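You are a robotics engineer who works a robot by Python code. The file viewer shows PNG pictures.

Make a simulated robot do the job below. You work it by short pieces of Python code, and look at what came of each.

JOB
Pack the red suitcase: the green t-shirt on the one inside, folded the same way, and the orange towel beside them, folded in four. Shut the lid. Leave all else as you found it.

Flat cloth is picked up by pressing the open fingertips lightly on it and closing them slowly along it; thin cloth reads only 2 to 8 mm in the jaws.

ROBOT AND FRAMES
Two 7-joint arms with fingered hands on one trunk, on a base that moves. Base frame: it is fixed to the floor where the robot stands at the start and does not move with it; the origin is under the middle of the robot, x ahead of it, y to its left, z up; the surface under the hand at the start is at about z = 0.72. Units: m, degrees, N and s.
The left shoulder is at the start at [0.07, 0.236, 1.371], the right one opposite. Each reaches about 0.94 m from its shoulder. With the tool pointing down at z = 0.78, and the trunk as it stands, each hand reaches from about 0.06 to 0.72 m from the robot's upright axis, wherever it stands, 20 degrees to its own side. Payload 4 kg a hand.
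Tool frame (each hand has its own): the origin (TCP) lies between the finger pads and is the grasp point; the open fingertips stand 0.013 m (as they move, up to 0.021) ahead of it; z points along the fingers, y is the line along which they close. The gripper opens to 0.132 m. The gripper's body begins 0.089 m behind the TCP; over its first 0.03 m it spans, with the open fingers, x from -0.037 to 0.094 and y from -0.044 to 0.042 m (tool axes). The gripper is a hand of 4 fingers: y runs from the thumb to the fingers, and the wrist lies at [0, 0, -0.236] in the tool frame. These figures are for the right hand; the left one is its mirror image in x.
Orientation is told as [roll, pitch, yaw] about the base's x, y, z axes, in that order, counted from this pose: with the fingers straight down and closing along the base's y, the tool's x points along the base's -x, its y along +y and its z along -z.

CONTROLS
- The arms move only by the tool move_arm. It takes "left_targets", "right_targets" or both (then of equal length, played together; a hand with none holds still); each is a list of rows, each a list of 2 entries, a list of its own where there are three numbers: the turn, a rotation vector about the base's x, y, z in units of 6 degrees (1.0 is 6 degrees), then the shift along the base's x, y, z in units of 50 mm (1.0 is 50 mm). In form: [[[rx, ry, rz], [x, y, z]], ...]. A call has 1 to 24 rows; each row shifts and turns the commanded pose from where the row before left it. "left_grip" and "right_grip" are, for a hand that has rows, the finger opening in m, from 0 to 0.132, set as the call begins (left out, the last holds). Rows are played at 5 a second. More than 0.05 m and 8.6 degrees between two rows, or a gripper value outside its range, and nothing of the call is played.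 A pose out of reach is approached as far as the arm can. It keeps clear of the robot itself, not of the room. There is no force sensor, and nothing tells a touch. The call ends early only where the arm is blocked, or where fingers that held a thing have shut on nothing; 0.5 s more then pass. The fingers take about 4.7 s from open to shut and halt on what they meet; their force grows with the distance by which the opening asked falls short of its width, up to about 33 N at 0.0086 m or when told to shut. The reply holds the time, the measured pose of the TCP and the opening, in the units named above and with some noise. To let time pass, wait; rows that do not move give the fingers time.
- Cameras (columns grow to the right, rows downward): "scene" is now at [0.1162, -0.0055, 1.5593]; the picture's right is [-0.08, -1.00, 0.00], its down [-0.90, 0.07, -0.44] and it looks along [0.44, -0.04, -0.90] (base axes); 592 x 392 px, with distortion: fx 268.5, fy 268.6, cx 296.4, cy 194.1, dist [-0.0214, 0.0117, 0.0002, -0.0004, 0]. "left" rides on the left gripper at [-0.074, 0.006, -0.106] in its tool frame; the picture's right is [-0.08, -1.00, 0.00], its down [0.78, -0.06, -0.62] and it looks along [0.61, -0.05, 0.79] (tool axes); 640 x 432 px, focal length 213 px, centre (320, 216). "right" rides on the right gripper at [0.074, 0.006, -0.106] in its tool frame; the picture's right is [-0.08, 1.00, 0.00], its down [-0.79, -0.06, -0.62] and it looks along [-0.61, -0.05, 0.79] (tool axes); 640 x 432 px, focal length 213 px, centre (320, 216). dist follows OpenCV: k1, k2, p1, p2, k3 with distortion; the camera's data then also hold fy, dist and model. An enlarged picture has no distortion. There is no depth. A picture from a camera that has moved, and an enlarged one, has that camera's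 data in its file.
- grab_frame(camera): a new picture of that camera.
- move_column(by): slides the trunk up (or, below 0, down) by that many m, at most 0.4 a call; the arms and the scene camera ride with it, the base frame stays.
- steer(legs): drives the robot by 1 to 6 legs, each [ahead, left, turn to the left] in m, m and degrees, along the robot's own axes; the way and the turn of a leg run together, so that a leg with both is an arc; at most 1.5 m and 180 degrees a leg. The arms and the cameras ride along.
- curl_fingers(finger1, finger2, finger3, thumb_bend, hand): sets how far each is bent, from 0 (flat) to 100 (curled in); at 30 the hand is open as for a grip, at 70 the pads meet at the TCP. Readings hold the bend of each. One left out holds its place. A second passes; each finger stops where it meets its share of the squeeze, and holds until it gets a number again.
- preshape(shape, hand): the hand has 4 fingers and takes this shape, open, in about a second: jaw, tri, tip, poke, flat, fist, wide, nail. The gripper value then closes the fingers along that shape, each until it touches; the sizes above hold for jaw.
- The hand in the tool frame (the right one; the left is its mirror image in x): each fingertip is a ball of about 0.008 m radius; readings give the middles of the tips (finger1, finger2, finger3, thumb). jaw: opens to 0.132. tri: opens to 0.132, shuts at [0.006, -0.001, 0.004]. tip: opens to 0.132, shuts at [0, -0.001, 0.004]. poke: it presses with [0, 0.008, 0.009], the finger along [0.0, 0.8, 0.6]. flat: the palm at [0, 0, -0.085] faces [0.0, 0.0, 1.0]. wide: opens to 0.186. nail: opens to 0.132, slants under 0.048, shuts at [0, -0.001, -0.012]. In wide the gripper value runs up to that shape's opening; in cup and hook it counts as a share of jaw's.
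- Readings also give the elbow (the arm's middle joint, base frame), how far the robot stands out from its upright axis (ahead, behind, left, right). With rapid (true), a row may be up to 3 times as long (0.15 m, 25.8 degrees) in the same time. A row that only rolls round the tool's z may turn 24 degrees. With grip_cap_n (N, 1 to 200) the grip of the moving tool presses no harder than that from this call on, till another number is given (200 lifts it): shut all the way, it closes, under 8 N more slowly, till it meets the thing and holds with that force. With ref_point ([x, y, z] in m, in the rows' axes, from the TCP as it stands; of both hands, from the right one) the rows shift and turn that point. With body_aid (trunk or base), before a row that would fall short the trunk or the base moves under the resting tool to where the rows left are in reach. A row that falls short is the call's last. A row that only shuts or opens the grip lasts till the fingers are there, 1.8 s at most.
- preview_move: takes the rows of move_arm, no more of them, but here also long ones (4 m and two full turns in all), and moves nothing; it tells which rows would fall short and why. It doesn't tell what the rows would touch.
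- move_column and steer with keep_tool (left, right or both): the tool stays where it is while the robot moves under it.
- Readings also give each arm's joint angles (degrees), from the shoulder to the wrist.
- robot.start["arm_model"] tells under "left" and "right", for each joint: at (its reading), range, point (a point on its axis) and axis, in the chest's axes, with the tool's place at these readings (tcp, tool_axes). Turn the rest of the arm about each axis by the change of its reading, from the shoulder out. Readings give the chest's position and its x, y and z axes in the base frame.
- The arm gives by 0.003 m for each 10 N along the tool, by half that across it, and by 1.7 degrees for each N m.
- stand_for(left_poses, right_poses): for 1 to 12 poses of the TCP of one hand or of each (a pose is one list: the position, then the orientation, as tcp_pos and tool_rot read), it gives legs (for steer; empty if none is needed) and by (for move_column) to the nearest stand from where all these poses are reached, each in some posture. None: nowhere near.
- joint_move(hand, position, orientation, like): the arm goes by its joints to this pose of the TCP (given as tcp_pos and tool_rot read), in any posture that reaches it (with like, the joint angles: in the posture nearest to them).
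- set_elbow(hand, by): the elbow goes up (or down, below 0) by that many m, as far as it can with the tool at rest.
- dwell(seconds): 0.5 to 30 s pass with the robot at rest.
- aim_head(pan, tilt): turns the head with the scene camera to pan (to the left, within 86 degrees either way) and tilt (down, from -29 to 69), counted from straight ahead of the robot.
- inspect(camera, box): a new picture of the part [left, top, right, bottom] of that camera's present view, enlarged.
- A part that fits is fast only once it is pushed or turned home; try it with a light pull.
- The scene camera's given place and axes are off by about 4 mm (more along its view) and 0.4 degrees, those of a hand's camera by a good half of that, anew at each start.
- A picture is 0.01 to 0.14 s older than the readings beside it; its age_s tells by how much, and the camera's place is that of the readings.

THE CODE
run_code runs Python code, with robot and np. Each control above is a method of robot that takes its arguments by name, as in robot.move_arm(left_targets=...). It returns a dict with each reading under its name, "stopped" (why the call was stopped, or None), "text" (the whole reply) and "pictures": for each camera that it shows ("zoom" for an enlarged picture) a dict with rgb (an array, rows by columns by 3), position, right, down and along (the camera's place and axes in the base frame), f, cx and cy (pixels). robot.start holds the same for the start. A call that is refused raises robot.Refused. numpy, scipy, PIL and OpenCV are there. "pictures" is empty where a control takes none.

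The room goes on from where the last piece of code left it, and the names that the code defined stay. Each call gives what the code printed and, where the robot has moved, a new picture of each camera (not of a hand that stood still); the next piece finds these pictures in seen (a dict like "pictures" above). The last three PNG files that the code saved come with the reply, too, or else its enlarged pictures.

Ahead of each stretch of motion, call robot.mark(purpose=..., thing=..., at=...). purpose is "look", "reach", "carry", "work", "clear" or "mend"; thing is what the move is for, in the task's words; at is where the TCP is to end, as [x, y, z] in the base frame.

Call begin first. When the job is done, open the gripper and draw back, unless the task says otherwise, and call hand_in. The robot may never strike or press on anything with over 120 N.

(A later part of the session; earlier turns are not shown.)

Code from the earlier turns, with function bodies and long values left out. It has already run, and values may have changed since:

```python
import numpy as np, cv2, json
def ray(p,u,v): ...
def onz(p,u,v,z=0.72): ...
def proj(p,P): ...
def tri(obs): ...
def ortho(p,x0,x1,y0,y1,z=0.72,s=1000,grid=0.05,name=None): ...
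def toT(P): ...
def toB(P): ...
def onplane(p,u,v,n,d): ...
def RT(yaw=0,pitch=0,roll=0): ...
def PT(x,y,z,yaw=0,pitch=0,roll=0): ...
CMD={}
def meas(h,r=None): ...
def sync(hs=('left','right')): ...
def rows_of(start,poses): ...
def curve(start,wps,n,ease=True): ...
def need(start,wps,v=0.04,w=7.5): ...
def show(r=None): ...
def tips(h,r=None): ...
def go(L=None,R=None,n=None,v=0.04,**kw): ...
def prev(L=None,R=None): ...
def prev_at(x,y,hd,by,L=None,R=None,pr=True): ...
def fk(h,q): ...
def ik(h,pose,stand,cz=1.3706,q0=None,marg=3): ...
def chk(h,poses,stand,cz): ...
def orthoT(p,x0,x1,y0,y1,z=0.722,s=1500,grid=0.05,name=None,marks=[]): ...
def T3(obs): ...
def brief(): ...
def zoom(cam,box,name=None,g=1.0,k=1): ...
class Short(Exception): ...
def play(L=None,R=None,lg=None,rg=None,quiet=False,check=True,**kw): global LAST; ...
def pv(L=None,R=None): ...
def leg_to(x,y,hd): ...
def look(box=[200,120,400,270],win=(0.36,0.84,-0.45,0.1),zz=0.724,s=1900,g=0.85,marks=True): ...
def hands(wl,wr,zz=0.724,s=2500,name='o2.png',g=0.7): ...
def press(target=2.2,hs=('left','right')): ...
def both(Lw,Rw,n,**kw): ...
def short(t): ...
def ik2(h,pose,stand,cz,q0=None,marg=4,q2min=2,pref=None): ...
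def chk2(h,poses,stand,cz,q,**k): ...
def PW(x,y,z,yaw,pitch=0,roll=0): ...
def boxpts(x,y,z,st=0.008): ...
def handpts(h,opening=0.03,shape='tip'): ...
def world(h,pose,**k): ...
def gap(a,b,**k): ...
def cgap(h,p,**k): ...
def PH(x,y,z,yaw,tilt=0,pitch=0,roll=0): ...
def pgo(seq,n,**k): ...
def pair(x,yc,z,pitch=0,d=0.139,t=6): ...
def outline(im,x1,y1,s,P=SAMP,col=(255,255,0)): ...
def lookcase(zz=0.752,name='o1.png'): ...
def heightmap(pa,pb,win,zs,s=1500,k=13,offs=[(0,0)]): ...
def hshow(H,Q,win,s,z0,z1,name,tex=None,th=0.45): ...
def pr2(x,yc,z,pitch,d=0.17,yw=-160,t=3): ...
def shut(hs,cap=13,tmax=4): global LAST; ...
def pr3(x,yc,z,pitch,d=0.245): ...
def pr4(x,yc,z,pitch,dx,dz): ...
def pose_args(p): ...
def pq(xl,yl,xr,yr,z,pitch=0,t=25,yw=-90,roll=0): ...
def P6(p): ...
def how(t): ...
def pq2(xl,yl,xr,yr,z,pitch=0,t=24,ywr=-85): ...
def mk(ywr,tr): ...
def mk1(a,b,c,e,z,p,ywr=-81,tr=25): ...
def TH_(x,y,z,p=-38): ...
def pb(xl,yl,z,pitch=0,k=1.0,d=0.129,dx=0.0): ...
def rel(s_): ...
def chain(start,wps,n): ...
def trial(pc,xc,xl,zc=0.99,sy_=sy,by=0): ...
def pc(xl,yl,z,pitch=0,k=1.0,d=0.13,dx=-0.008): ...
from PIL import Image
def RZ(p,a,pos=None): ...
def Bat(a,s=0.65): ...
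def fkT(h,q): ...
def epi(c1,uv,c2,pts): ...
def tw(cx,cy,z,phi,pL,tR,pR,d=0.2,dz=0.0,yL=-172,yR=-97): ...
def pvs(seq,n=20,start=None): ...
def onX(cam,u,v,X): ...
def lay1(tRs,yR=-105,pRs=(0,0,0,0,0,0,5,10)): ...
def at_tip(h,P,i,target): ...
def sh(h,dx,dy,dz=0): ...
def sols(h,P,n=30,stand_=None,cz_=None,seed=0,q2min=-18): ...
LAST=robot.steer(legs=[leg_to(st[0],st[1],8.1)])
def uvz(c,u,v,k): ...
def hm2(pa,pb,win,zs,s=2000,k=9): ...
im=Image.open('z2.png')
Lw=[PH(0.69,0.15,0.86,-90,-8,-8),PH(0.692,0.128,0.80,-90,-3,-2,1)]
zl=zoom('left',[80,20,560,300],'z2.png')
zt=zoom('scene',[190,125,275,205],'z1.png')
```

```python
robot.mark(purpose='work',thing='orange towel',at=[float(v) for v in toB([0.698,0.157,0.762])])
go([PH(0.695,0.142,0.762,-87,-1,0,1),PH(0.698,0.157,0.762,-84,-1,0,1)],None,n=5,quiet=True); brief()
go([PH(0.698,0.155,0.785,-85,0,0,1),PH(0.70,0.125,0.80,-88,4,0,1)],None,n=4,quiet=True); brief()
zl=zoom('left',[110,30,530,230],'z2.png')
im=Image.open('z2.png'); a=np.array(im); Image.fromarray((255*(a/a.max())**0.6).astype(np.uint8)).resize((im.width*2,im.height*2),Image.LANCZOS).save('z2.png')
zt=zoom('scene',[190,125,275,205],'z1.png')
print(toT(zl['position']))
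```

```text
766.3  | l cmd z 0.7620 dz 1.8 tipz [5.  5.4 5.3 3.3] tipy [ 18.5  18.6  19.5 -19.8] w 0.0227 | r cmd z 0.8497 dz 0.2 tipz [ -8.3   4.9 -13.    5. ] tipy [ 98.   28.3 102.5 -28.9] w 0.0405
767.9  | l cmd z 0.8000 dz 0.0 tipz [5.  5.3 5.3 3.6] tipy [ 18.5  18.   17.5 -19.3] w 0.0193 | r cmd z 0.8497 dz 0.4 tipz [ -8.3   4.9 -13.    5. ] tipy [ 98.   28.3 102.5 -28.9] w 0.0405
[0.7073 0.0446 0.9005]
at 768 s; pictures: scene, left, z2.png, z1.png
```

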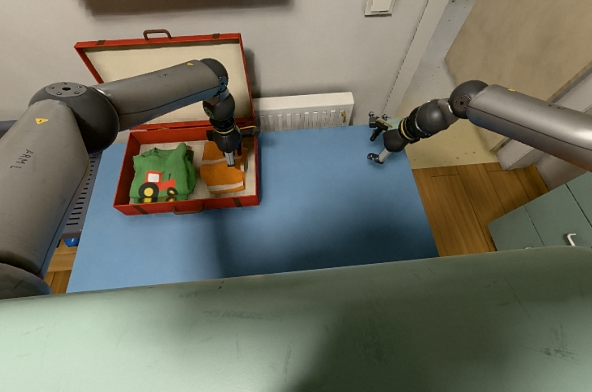

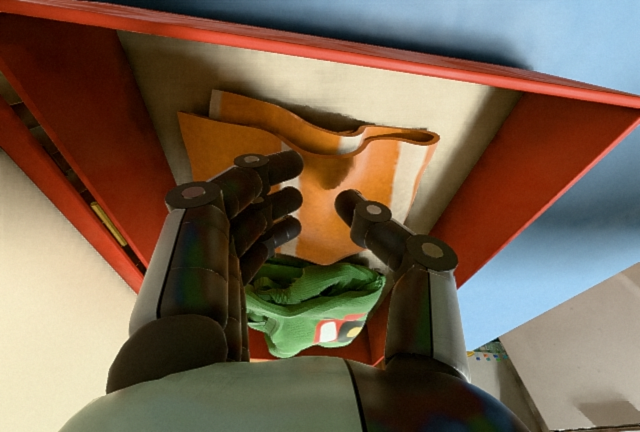

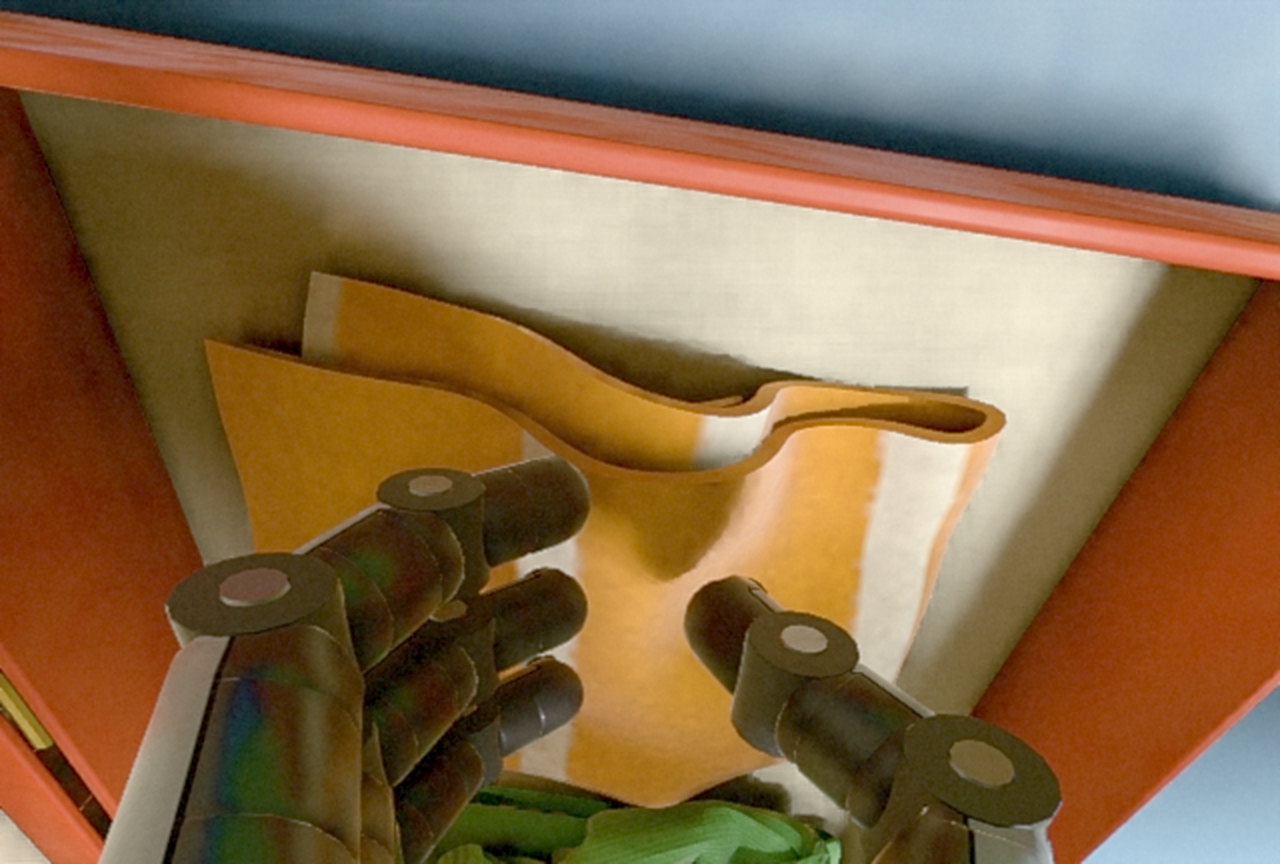

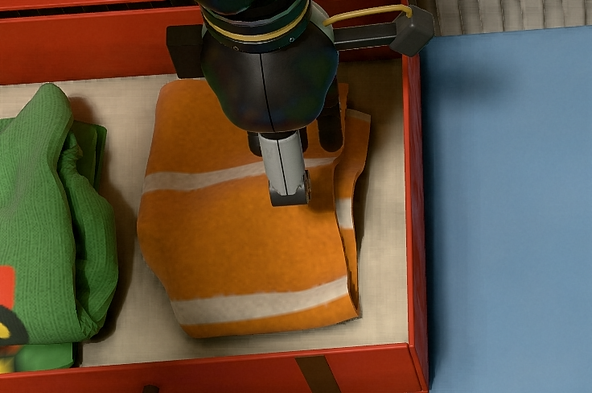

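```python
zc=zoom('scene',[175,130,265,205],'z1.png')
im=orthoT(zc,0.56,0.85,0.04,0.33,z=0.745,s=3000); Image.fromarray((255*(im/255)**0.7).astype(np.uint8)).save('o1.png')
pl=robot.grab_frame(camera='left')['pictures']['left']
zl=zoom('left',[220,220,420,355],'z2.png')
```

```text
at 768 s; pictures: z1.png, o1.png, z2.png
```

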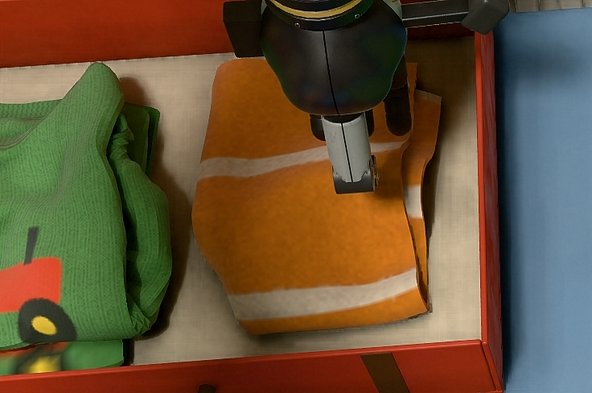

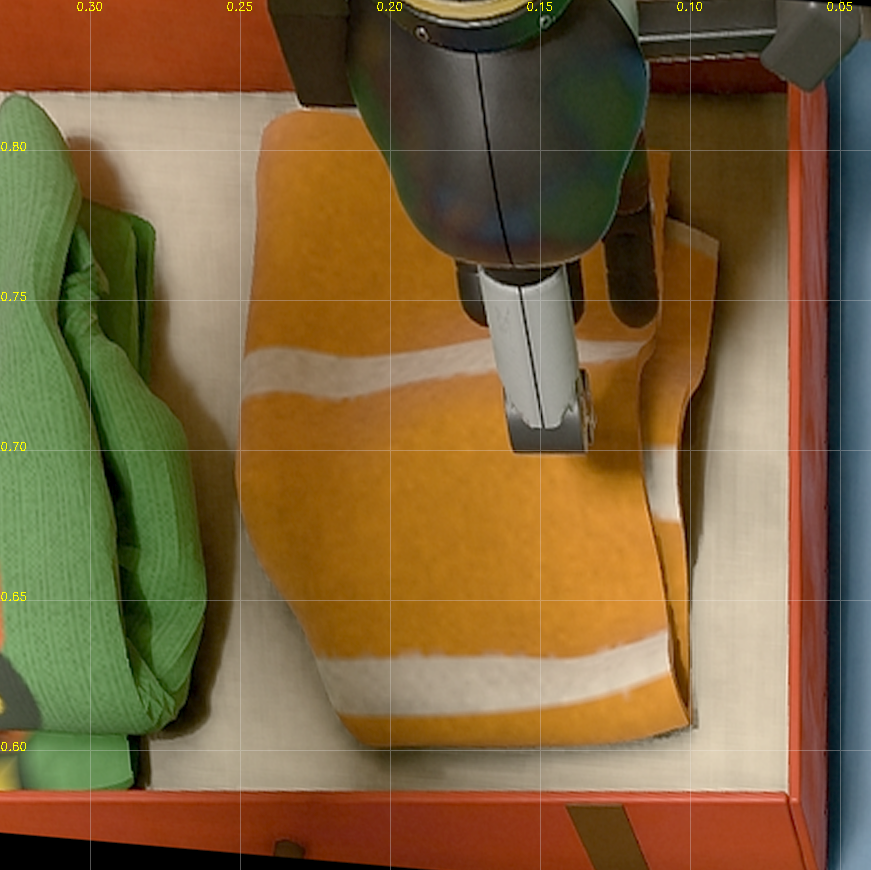

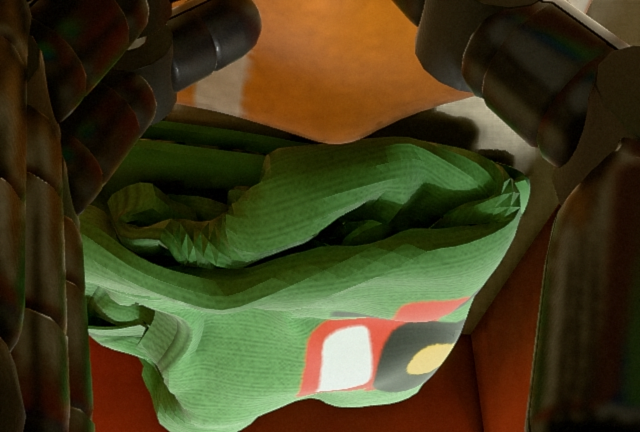

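```python
r=robot.grab_frame(camera='scene')
print(r['text'][:1500])
from PIL import Image
Image.fromarray(r['pictures']['scene']['rgb']).resize((1184,784),Image.LANCZOS).save('s.png')
```

```text
taken
at 768 s; pictures: s.png
```

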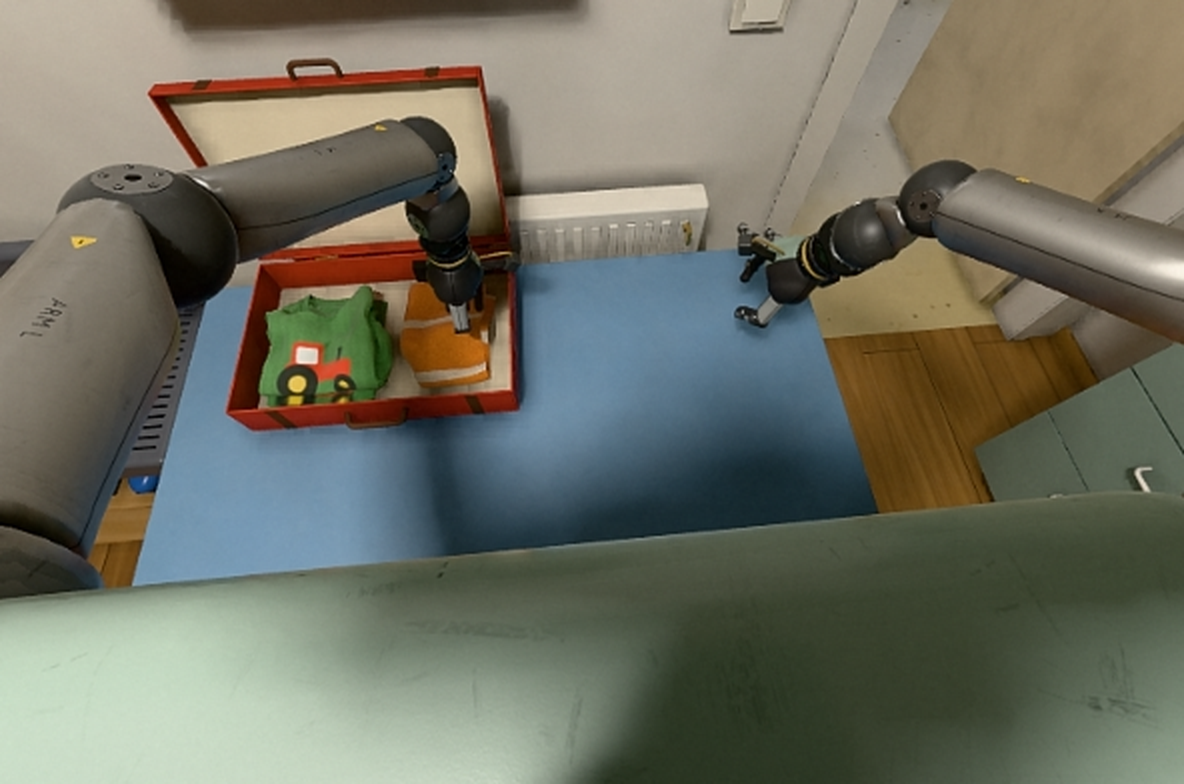

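```python
import inspect as _i
zoom('scene',[100,110,280,230],'z1.png')
r=robot.grab_frame(camera='left'); Image.fromarray(r['pictures']['left']['rgb']).resize((1280,864),Image.LANCZOS).save('l.png')
r=robot.grab_frame(camera='right'); Image.fromarray(r['pictures']['right']['rgb']).resize((1280,864),Image.LANCZOS).save('r.png')
```

```text
at 768 s; pictures: z1.png, l.png, r.png
```

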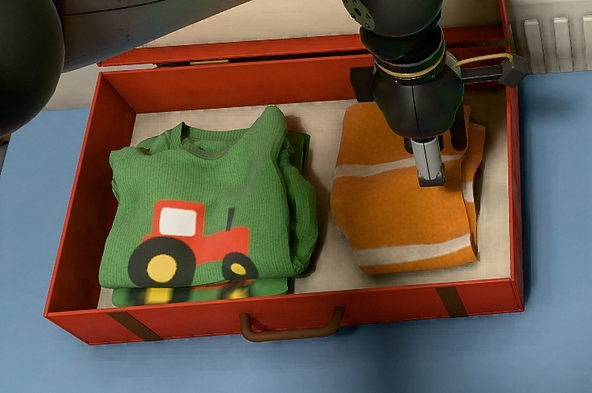

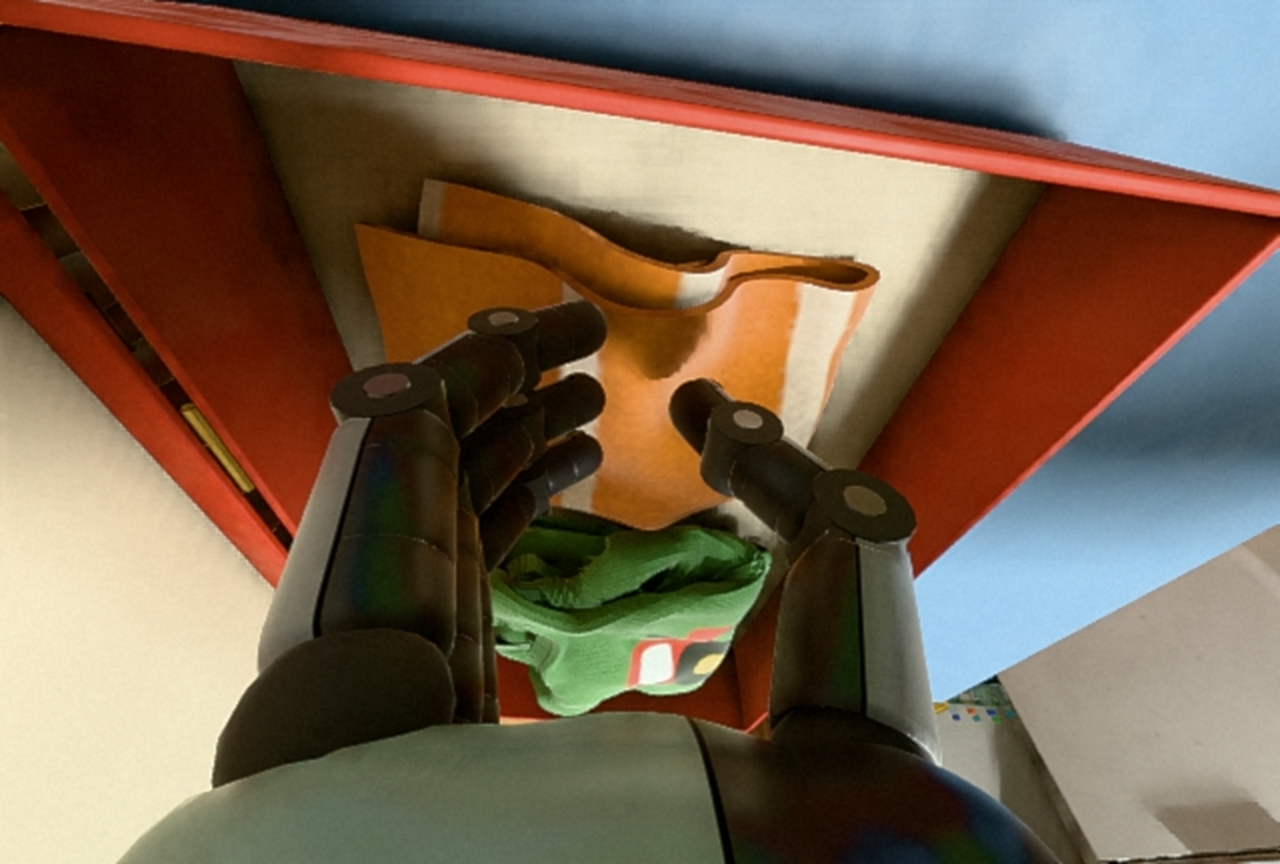

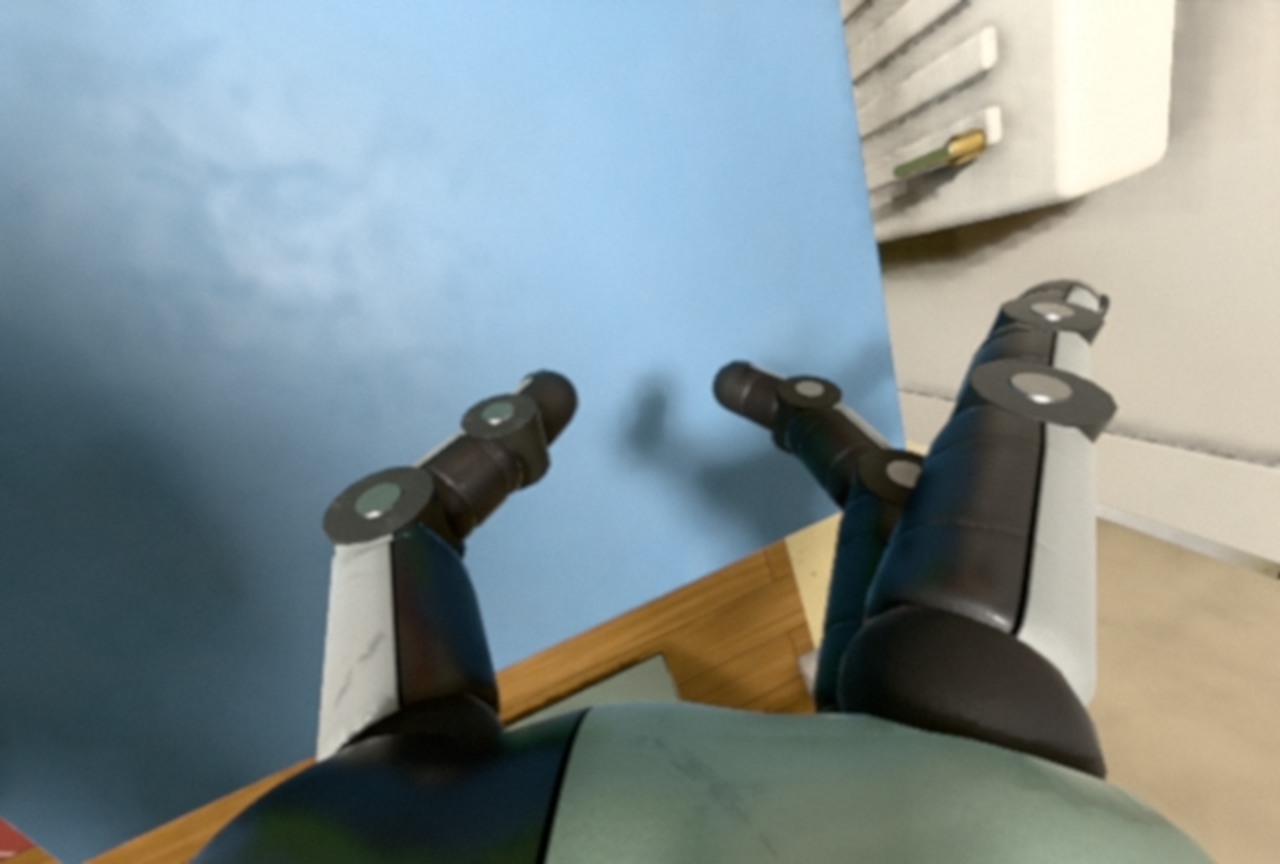

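```python
z=zoom('left',[170,70,450,200],'z1.png',g=0.6,k=2)
z=zoom('left',[330,110,450,190],'z2.png',g=0.6,k=2)
z=zoom('scene',[195,135,255,200],'z3.png',g=0.7,k=2)
```

```text
at 768 s; pictures: z1.png, z2.png, z3.png
```

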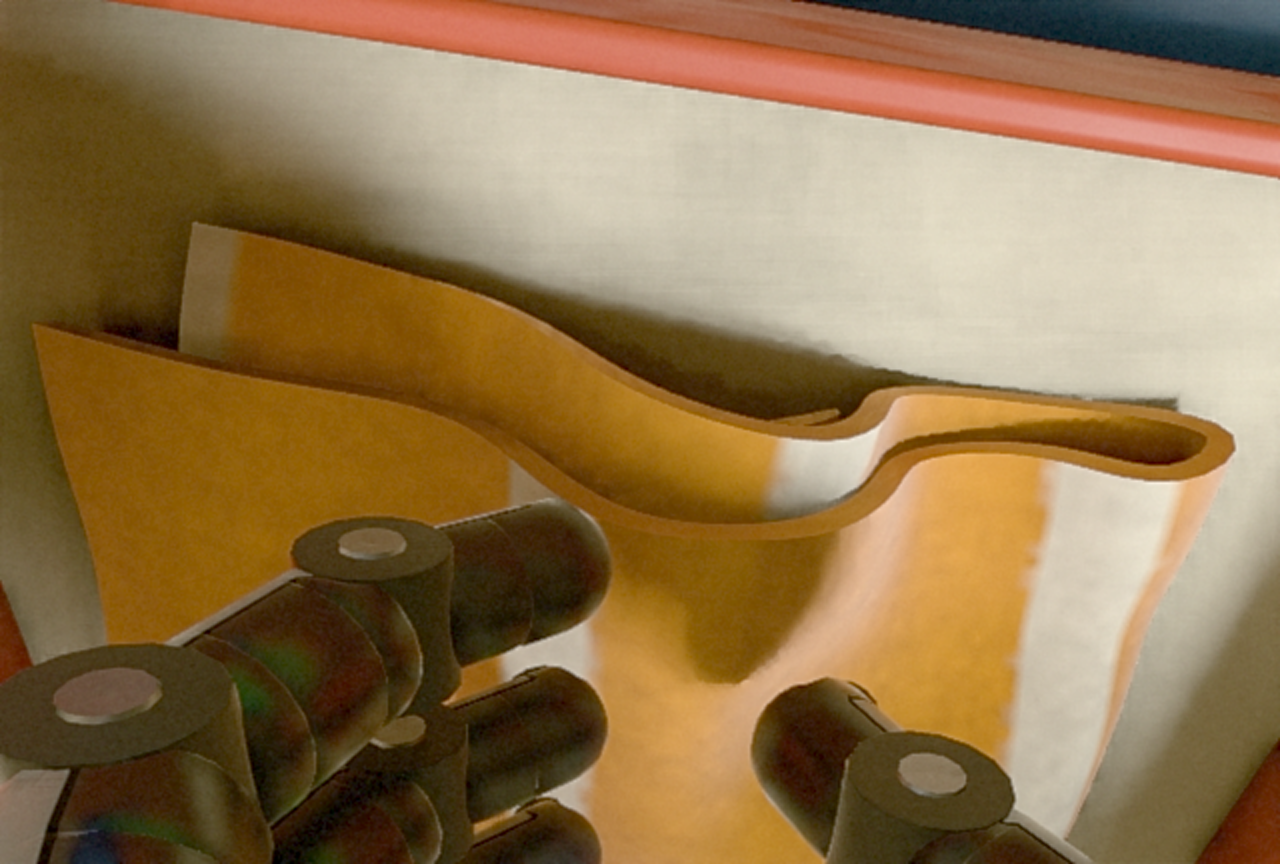

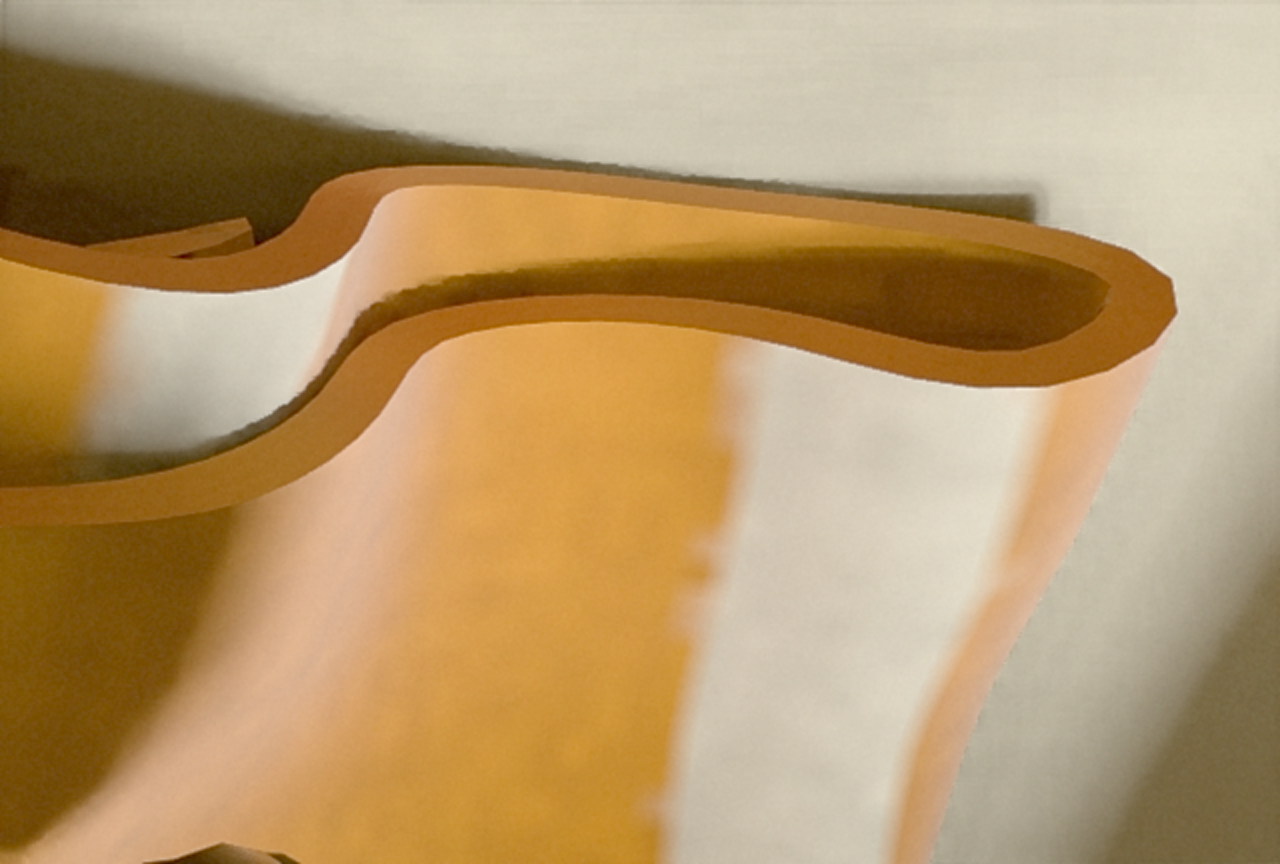

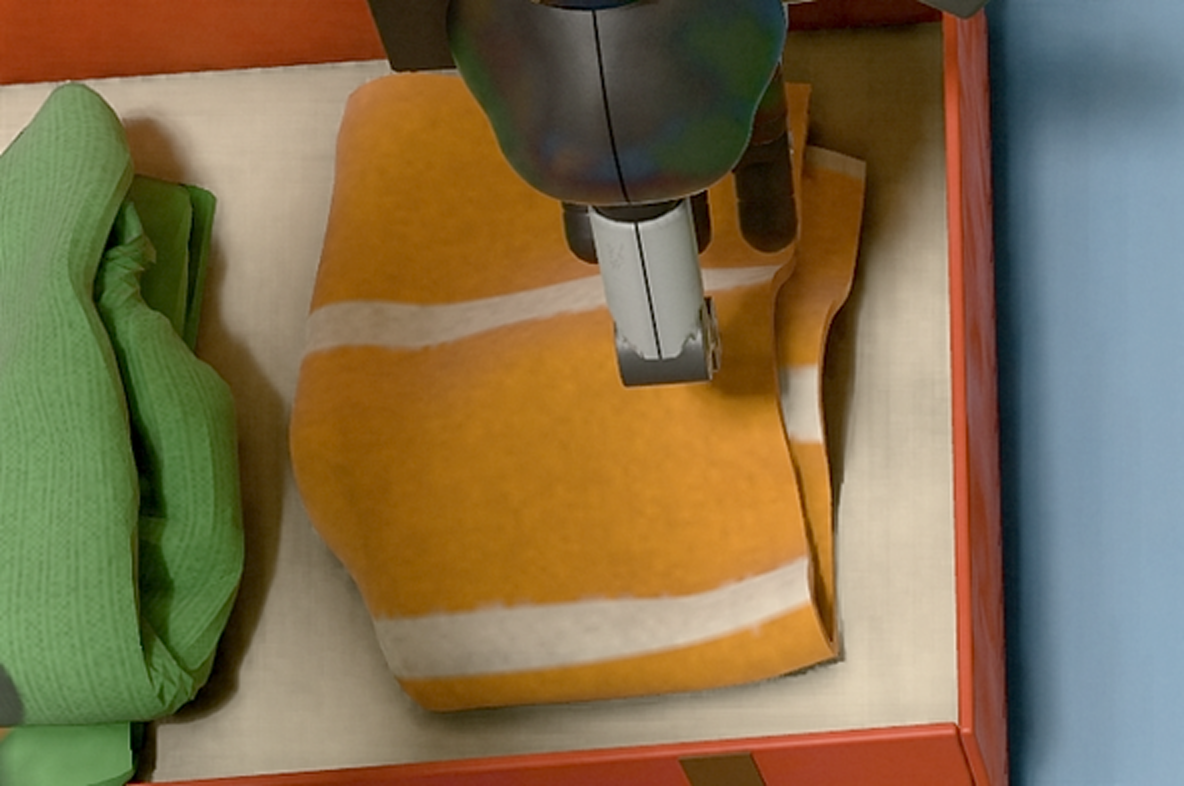

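```python
zc=lookcase(0.742,'o1.png')
s=zoom('scene',[195,135,255,200])
im=orthoT(s,0.56,0.76,0.08,0.32,z=0.742,s=4000); im=(255*(im/255)**0.7).astype(np.uint8); Image.fromarray(im).save('o2.png')
print(LAST['left_joints'] if 'left_joints' in LAST else [k for k in LAST.keys()])
```

```text
['stopped', 'text', 't', 'left_tcp_pos', 'left_tool_rot', 'left_gripper_width', 'left_shape', 'left_bend', 'left_fingertips', 'left_joint angles', 'left_elbow', 'right_tcp_pos', 'right_tool_rot', 'right_gripper_width', 'right_shape', 'right_bend', 'right_fingertips', 'right_joint angles', 'right_elbow', "left joints allow a turn about the tool's z of", 'trunk travel left (down, up)', 'robot x, y, heading', 'stands out', 'chest position', 'chest axes', 'head pan, tilt', 'pictures']
at 768 s; pictures: o1.png, o2.png
```

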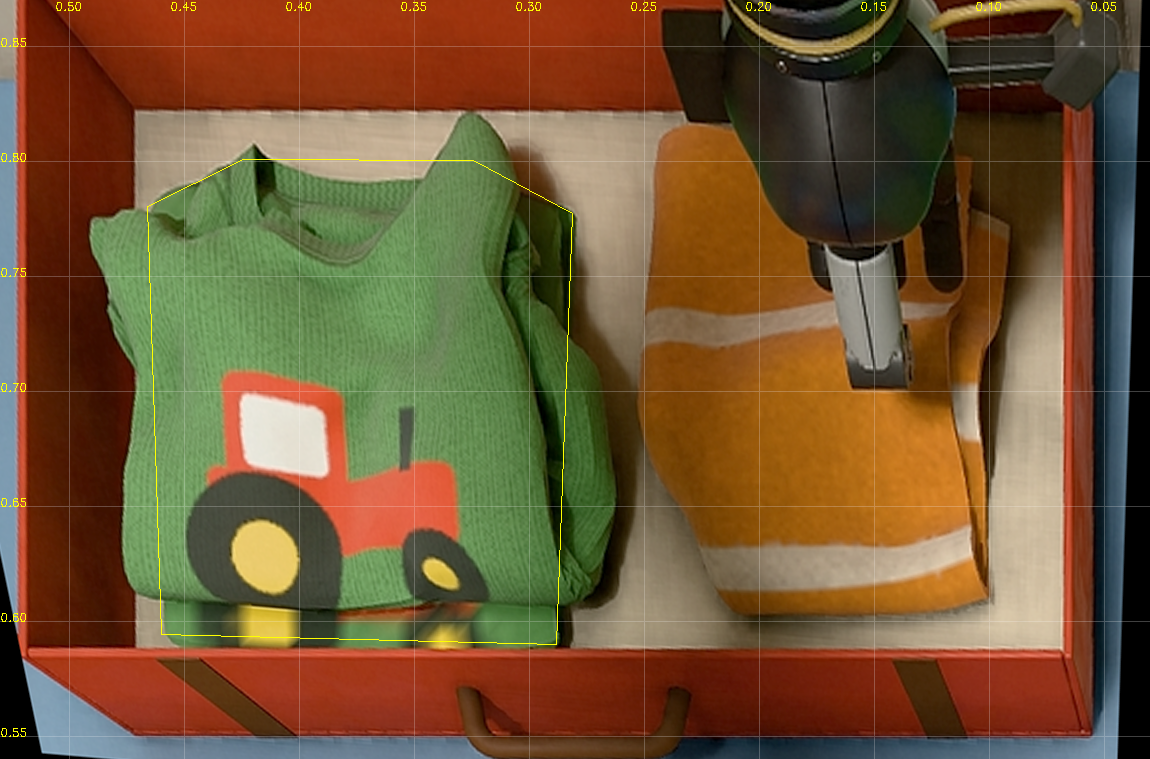

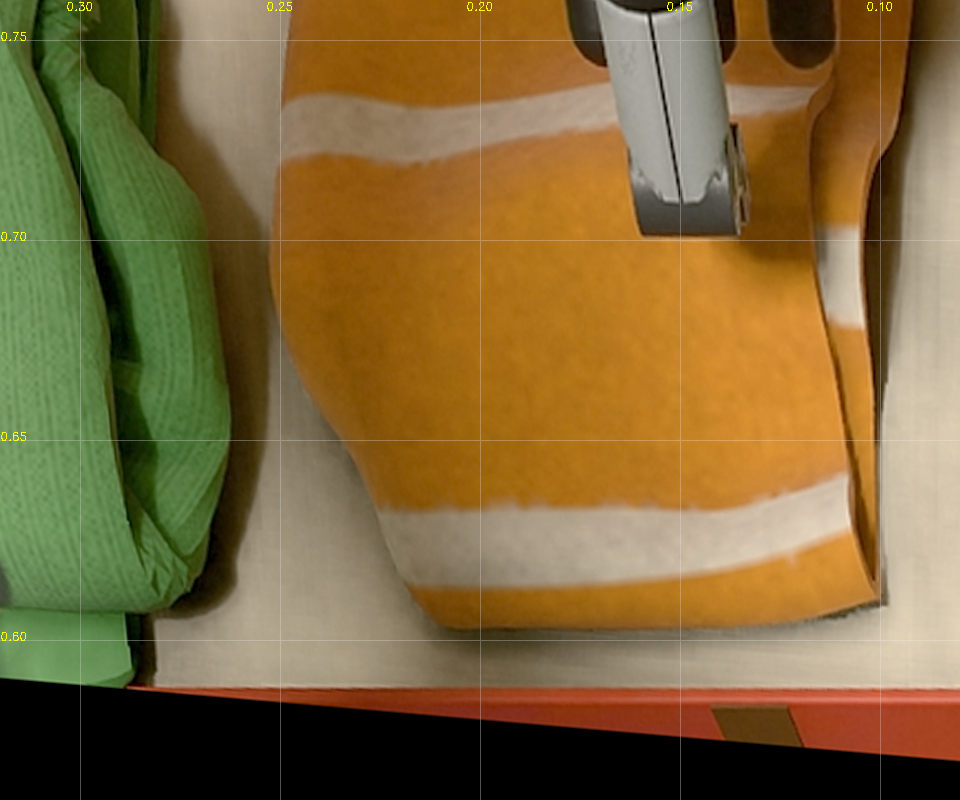

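```python
print(LAST['left_fingertips'],LAST['left_bend'],LAST['right_fingertips'],LAST['left_joint angles'],LAST['right_joint angles'])
for op in (0.02,0.03,0.04):
    hp=handpts('left',opening=op,shape='jaw')
    for z0,z1 in ((0,0.02),(-0.01,0),(-0.02,-0.01),(-0.03,-0.02),(-0.05,-0.03),(-0.08,-0.05)):
        m=(hp[:,2]>z0)&(hp[:,2]<=z1); 
        if m.any(): print(op,z0,hp[m,1].min().round(3),hp[m,1].max().round(3),end=' | ')
    print()
P=PH(0.652,0.219,0.74,-152)
print(pv([PH(0.68,0.17,0.81,-120),PH(0.652,0.219,0.80,-152),P],None), cgap('left',P,opening=0.03,shape='jaw'))
```

```text
[[-0.0225, 0.0185, 0.005], [-0.0006, 0.018, 0.0053], [0.0232, 0.0175, 0.0053], [0.0008, -0.0193, 0.0036]] [64.0, 64.0, 64.0, 64.0] [[0.0239, 0.098, -0.0083], [0.0006, 0.0283, 0.0049], [-0.0233, 0.1025, -0.013], [-0.0006, -0.0289, 0.005]] [74.5, 12.7, -106.2, 52.2, -67.3, -4.2, 133.7] [56.5, 58.5, -79.4, 92.4, -45.8, -10.2, 125.4]
0.02 0 -0.039 0.039 | 0.02 -0.01 -0.046 0.046 | 0.02 -0.02 -0.049 0.049 | 0.02 -0.03 -0.052 0.052 | 0.02 -0.05 -0.053 0.055 | 0.02 -0.08 -0.051 0.051 | 
0.03 0 -0.044 0.044 | 0.03 -0.01 -0.051 0.051 | 0.03 -0.02 -0.053 0.054 | 0.03 -0.03 -0.056 0.057 | 0.03 -0.05 -0.057 0.059 | 0.03 -0.08 -0.054 0.054 | 
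0.04 0 -0.049 0.049 | 0.04 -0.01 -0.056 0.056 | 0.04 -0.02 -0.058 0.059 | 0.04 -0.03 -0.06 0.061 | 0.04 -0.05 -0.061 0.063 | 0.04 -0.08 -0.057 0.057 | 
every row is in reach 0.03604831634233074
at 768 s; pictures: scene
```

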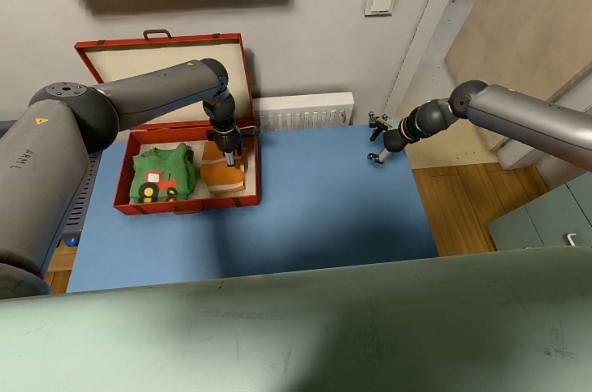

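```python
G=PH(0.652,0.217,0.74,-152)
robot.mark(purpose='mend',thing='orange towel (fold edge, to shake out the bunched lower half)',at=[float(v) for v in G[0]])
go([PH(0.68,0.17,0.808,-120,2),PH(0.652,0.213,0.785,-152)],None,n=12,lg=0.032)
print(tips('left').round(3))
p=robot.grab_frame(camera='left')['pictures']['left']
Image.fromarray((255*(p['rgb']/255)**0.7).astype(np.uint8)).resize((1280,864),Image.LANCZOS).save('l.png')
hands((0.66,0.2),None,zz=0.738,s=4000)
zoom('scene',[160,135,255,200],'z3.png',g=0.7,k=2)
```

```text
t 770.7 stopped None base [0.0874, -0.0131, 8.0] chest z 1.3351
  left T [0.6527 0.2147 0.7857] rpy [   0.2    0.1 -152.1] err mm [0.4 1.8 0.7] w 0.0313 bend [60.0, 60.0, 60.0, 61.0] q [81.1, 28.9, -122.0, 73.0, -52.6, 2.2, 75.2]
  right T [ 0.663  -0.3112  0.85  ] rpy [ 15.8  21.1 -99.6] err mm [-0.6  0.1  0.3] w 0.0405 bend [5.0, 58.0, 0.0, 58.0] q [56.4, 58.4, -79.5, 92.2, -45.6, -10.1, 125.2]
[[0.643 0.183 0.781]
 [0.664 0.193 0.78 ]
 [0.684 0.204 0.78 ]
 [0.641 0.237 0.782]]
at 771 s; pictures: scene, left, l.png, o2.png, z3.png
```

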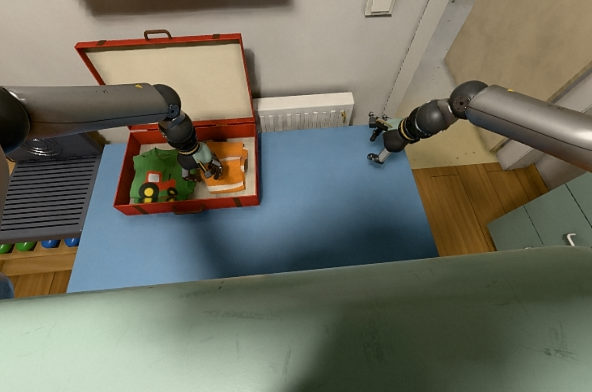

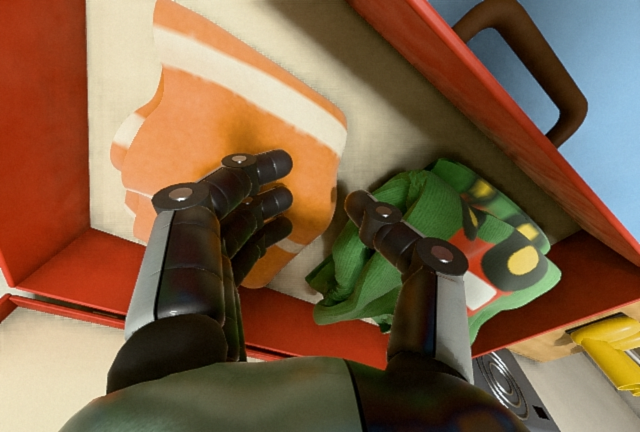

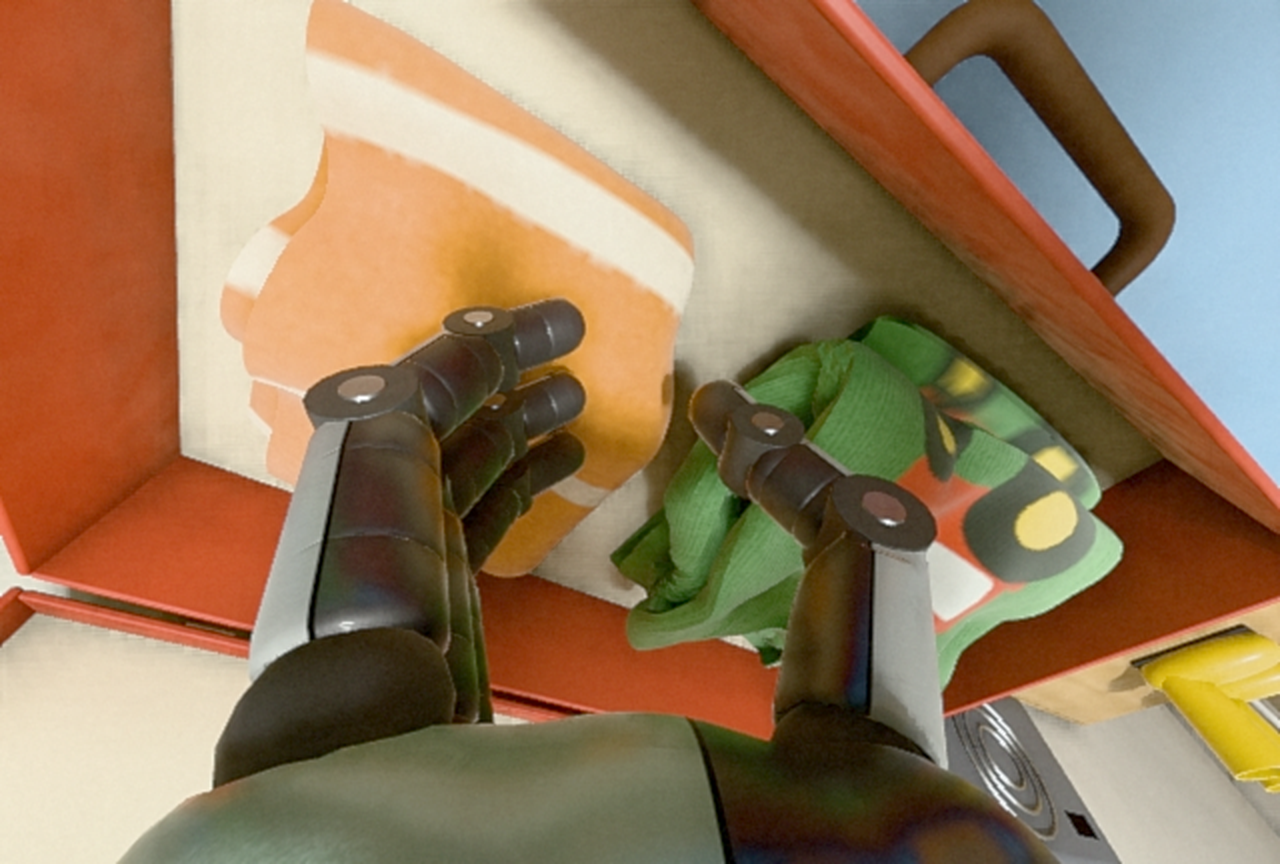

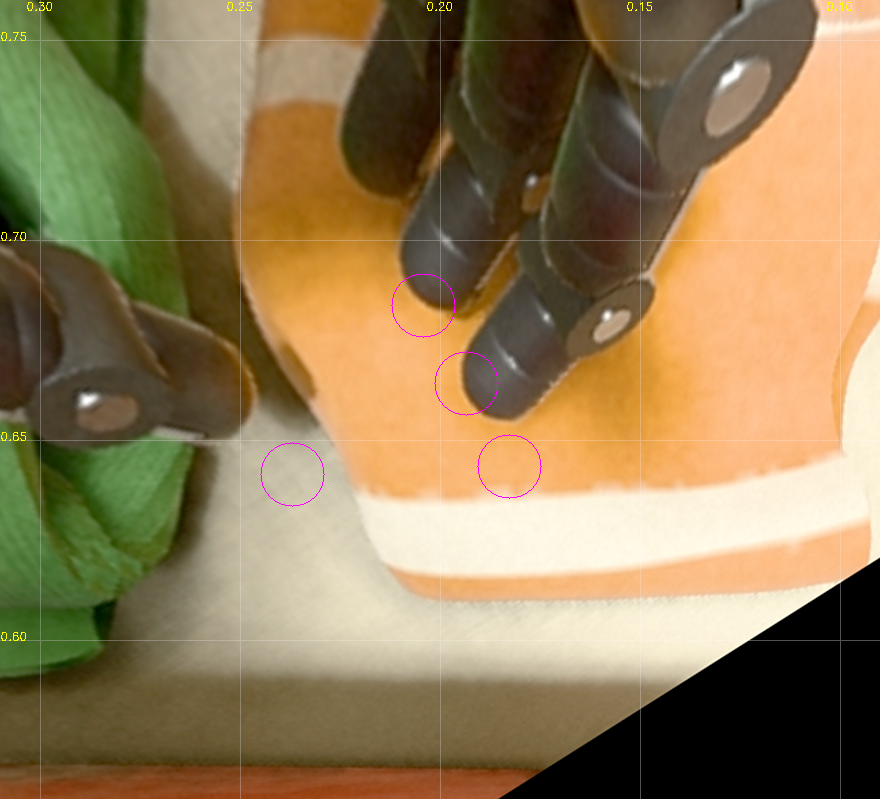

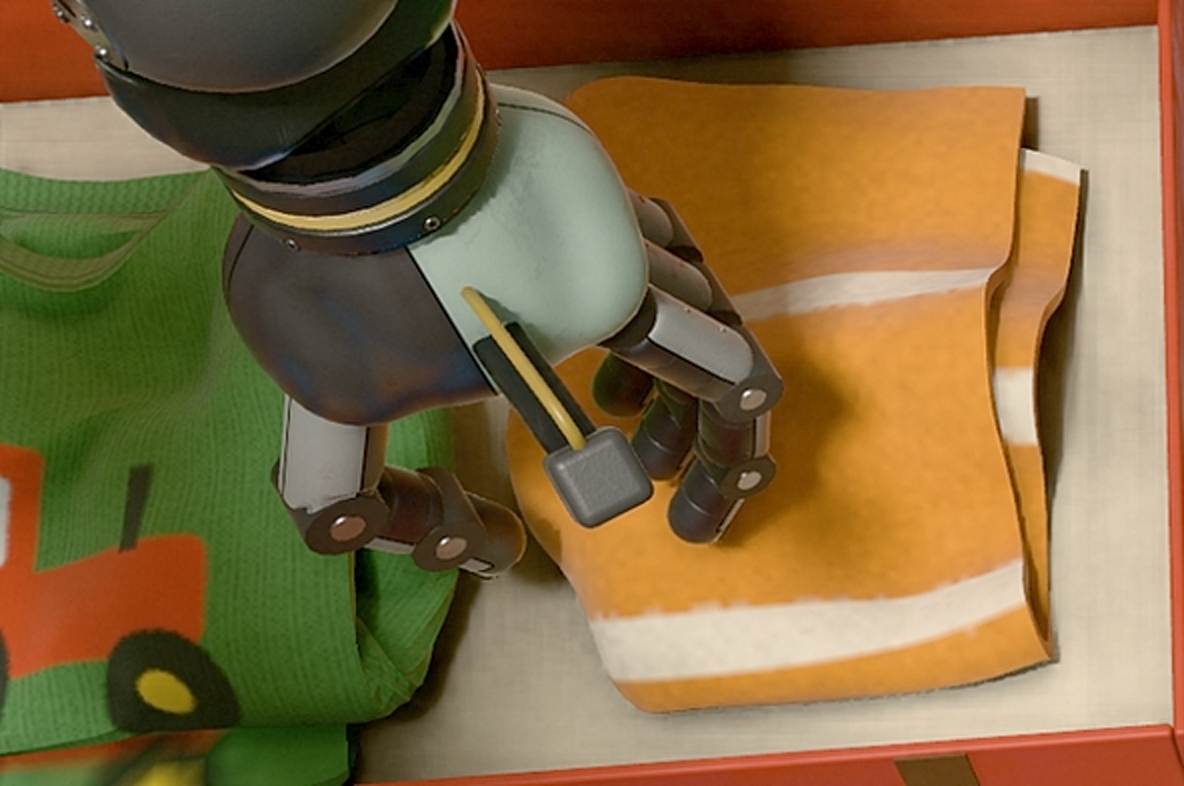

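```python
z=zoom('left',[280,110,400,250],'z1.png',g=0.8,k=1.5)
go([PH(0.653,0.213,0.742,-152)],None,n=5)
brief(); print(tips('left').round(3))
zoom('left',[200,90,480,290],'z2.png',g=0.7,k=2)
zoom('scene',[160,135,255,200],'z3.png',g=0.7,k=2)
```

```text
t 772.2 stopped None base [0.0873, -0.0131, 8.0] chest z 1.3353
  left T [0.6553 0.211  0.7512] rpy [   1.1    0.7 -152.2] err mm [ 2.5 -1.7  9.2] w 0.0317 bend [62.0, 62.0, 63.0, 61.0] q [76.4, 26.4, -122.0, 66.6, -49.0, 2.3, 72.8]
  right T [ 0.6619 -0.3119  0.8498] rpy [ 15.8  21.2 -99.6] err mm [-1.6 -0.7  0.1] w 0.0405 bend [5.0, 58.0, 0.0, 58.0] q [56.4, 58.2, -79.5, 91.8, -45.6, -10.0, 125.1]
772.2  | l cmd z 0.7420 dz 9.2 tipz [5.1 4.1 2.6 3.9] tipy [ 22.5  20.9  20.9 -24.9] w 0.0317 | r cmd z 0.8497 dz 0.1 tipz [ -8.3   4.9 -13.    5. ] tipy [ 98.   28.3 102.5 -28.9] w 0.0405
[[0.646 0.18  0.746]
 [0.665 0.192 0.748]
 [0.685 0.203 0.749]
 [0.644 0.233 0.747]]
at 772 s; pictures: scene, left, z1.png, z2.png, z3.png
```

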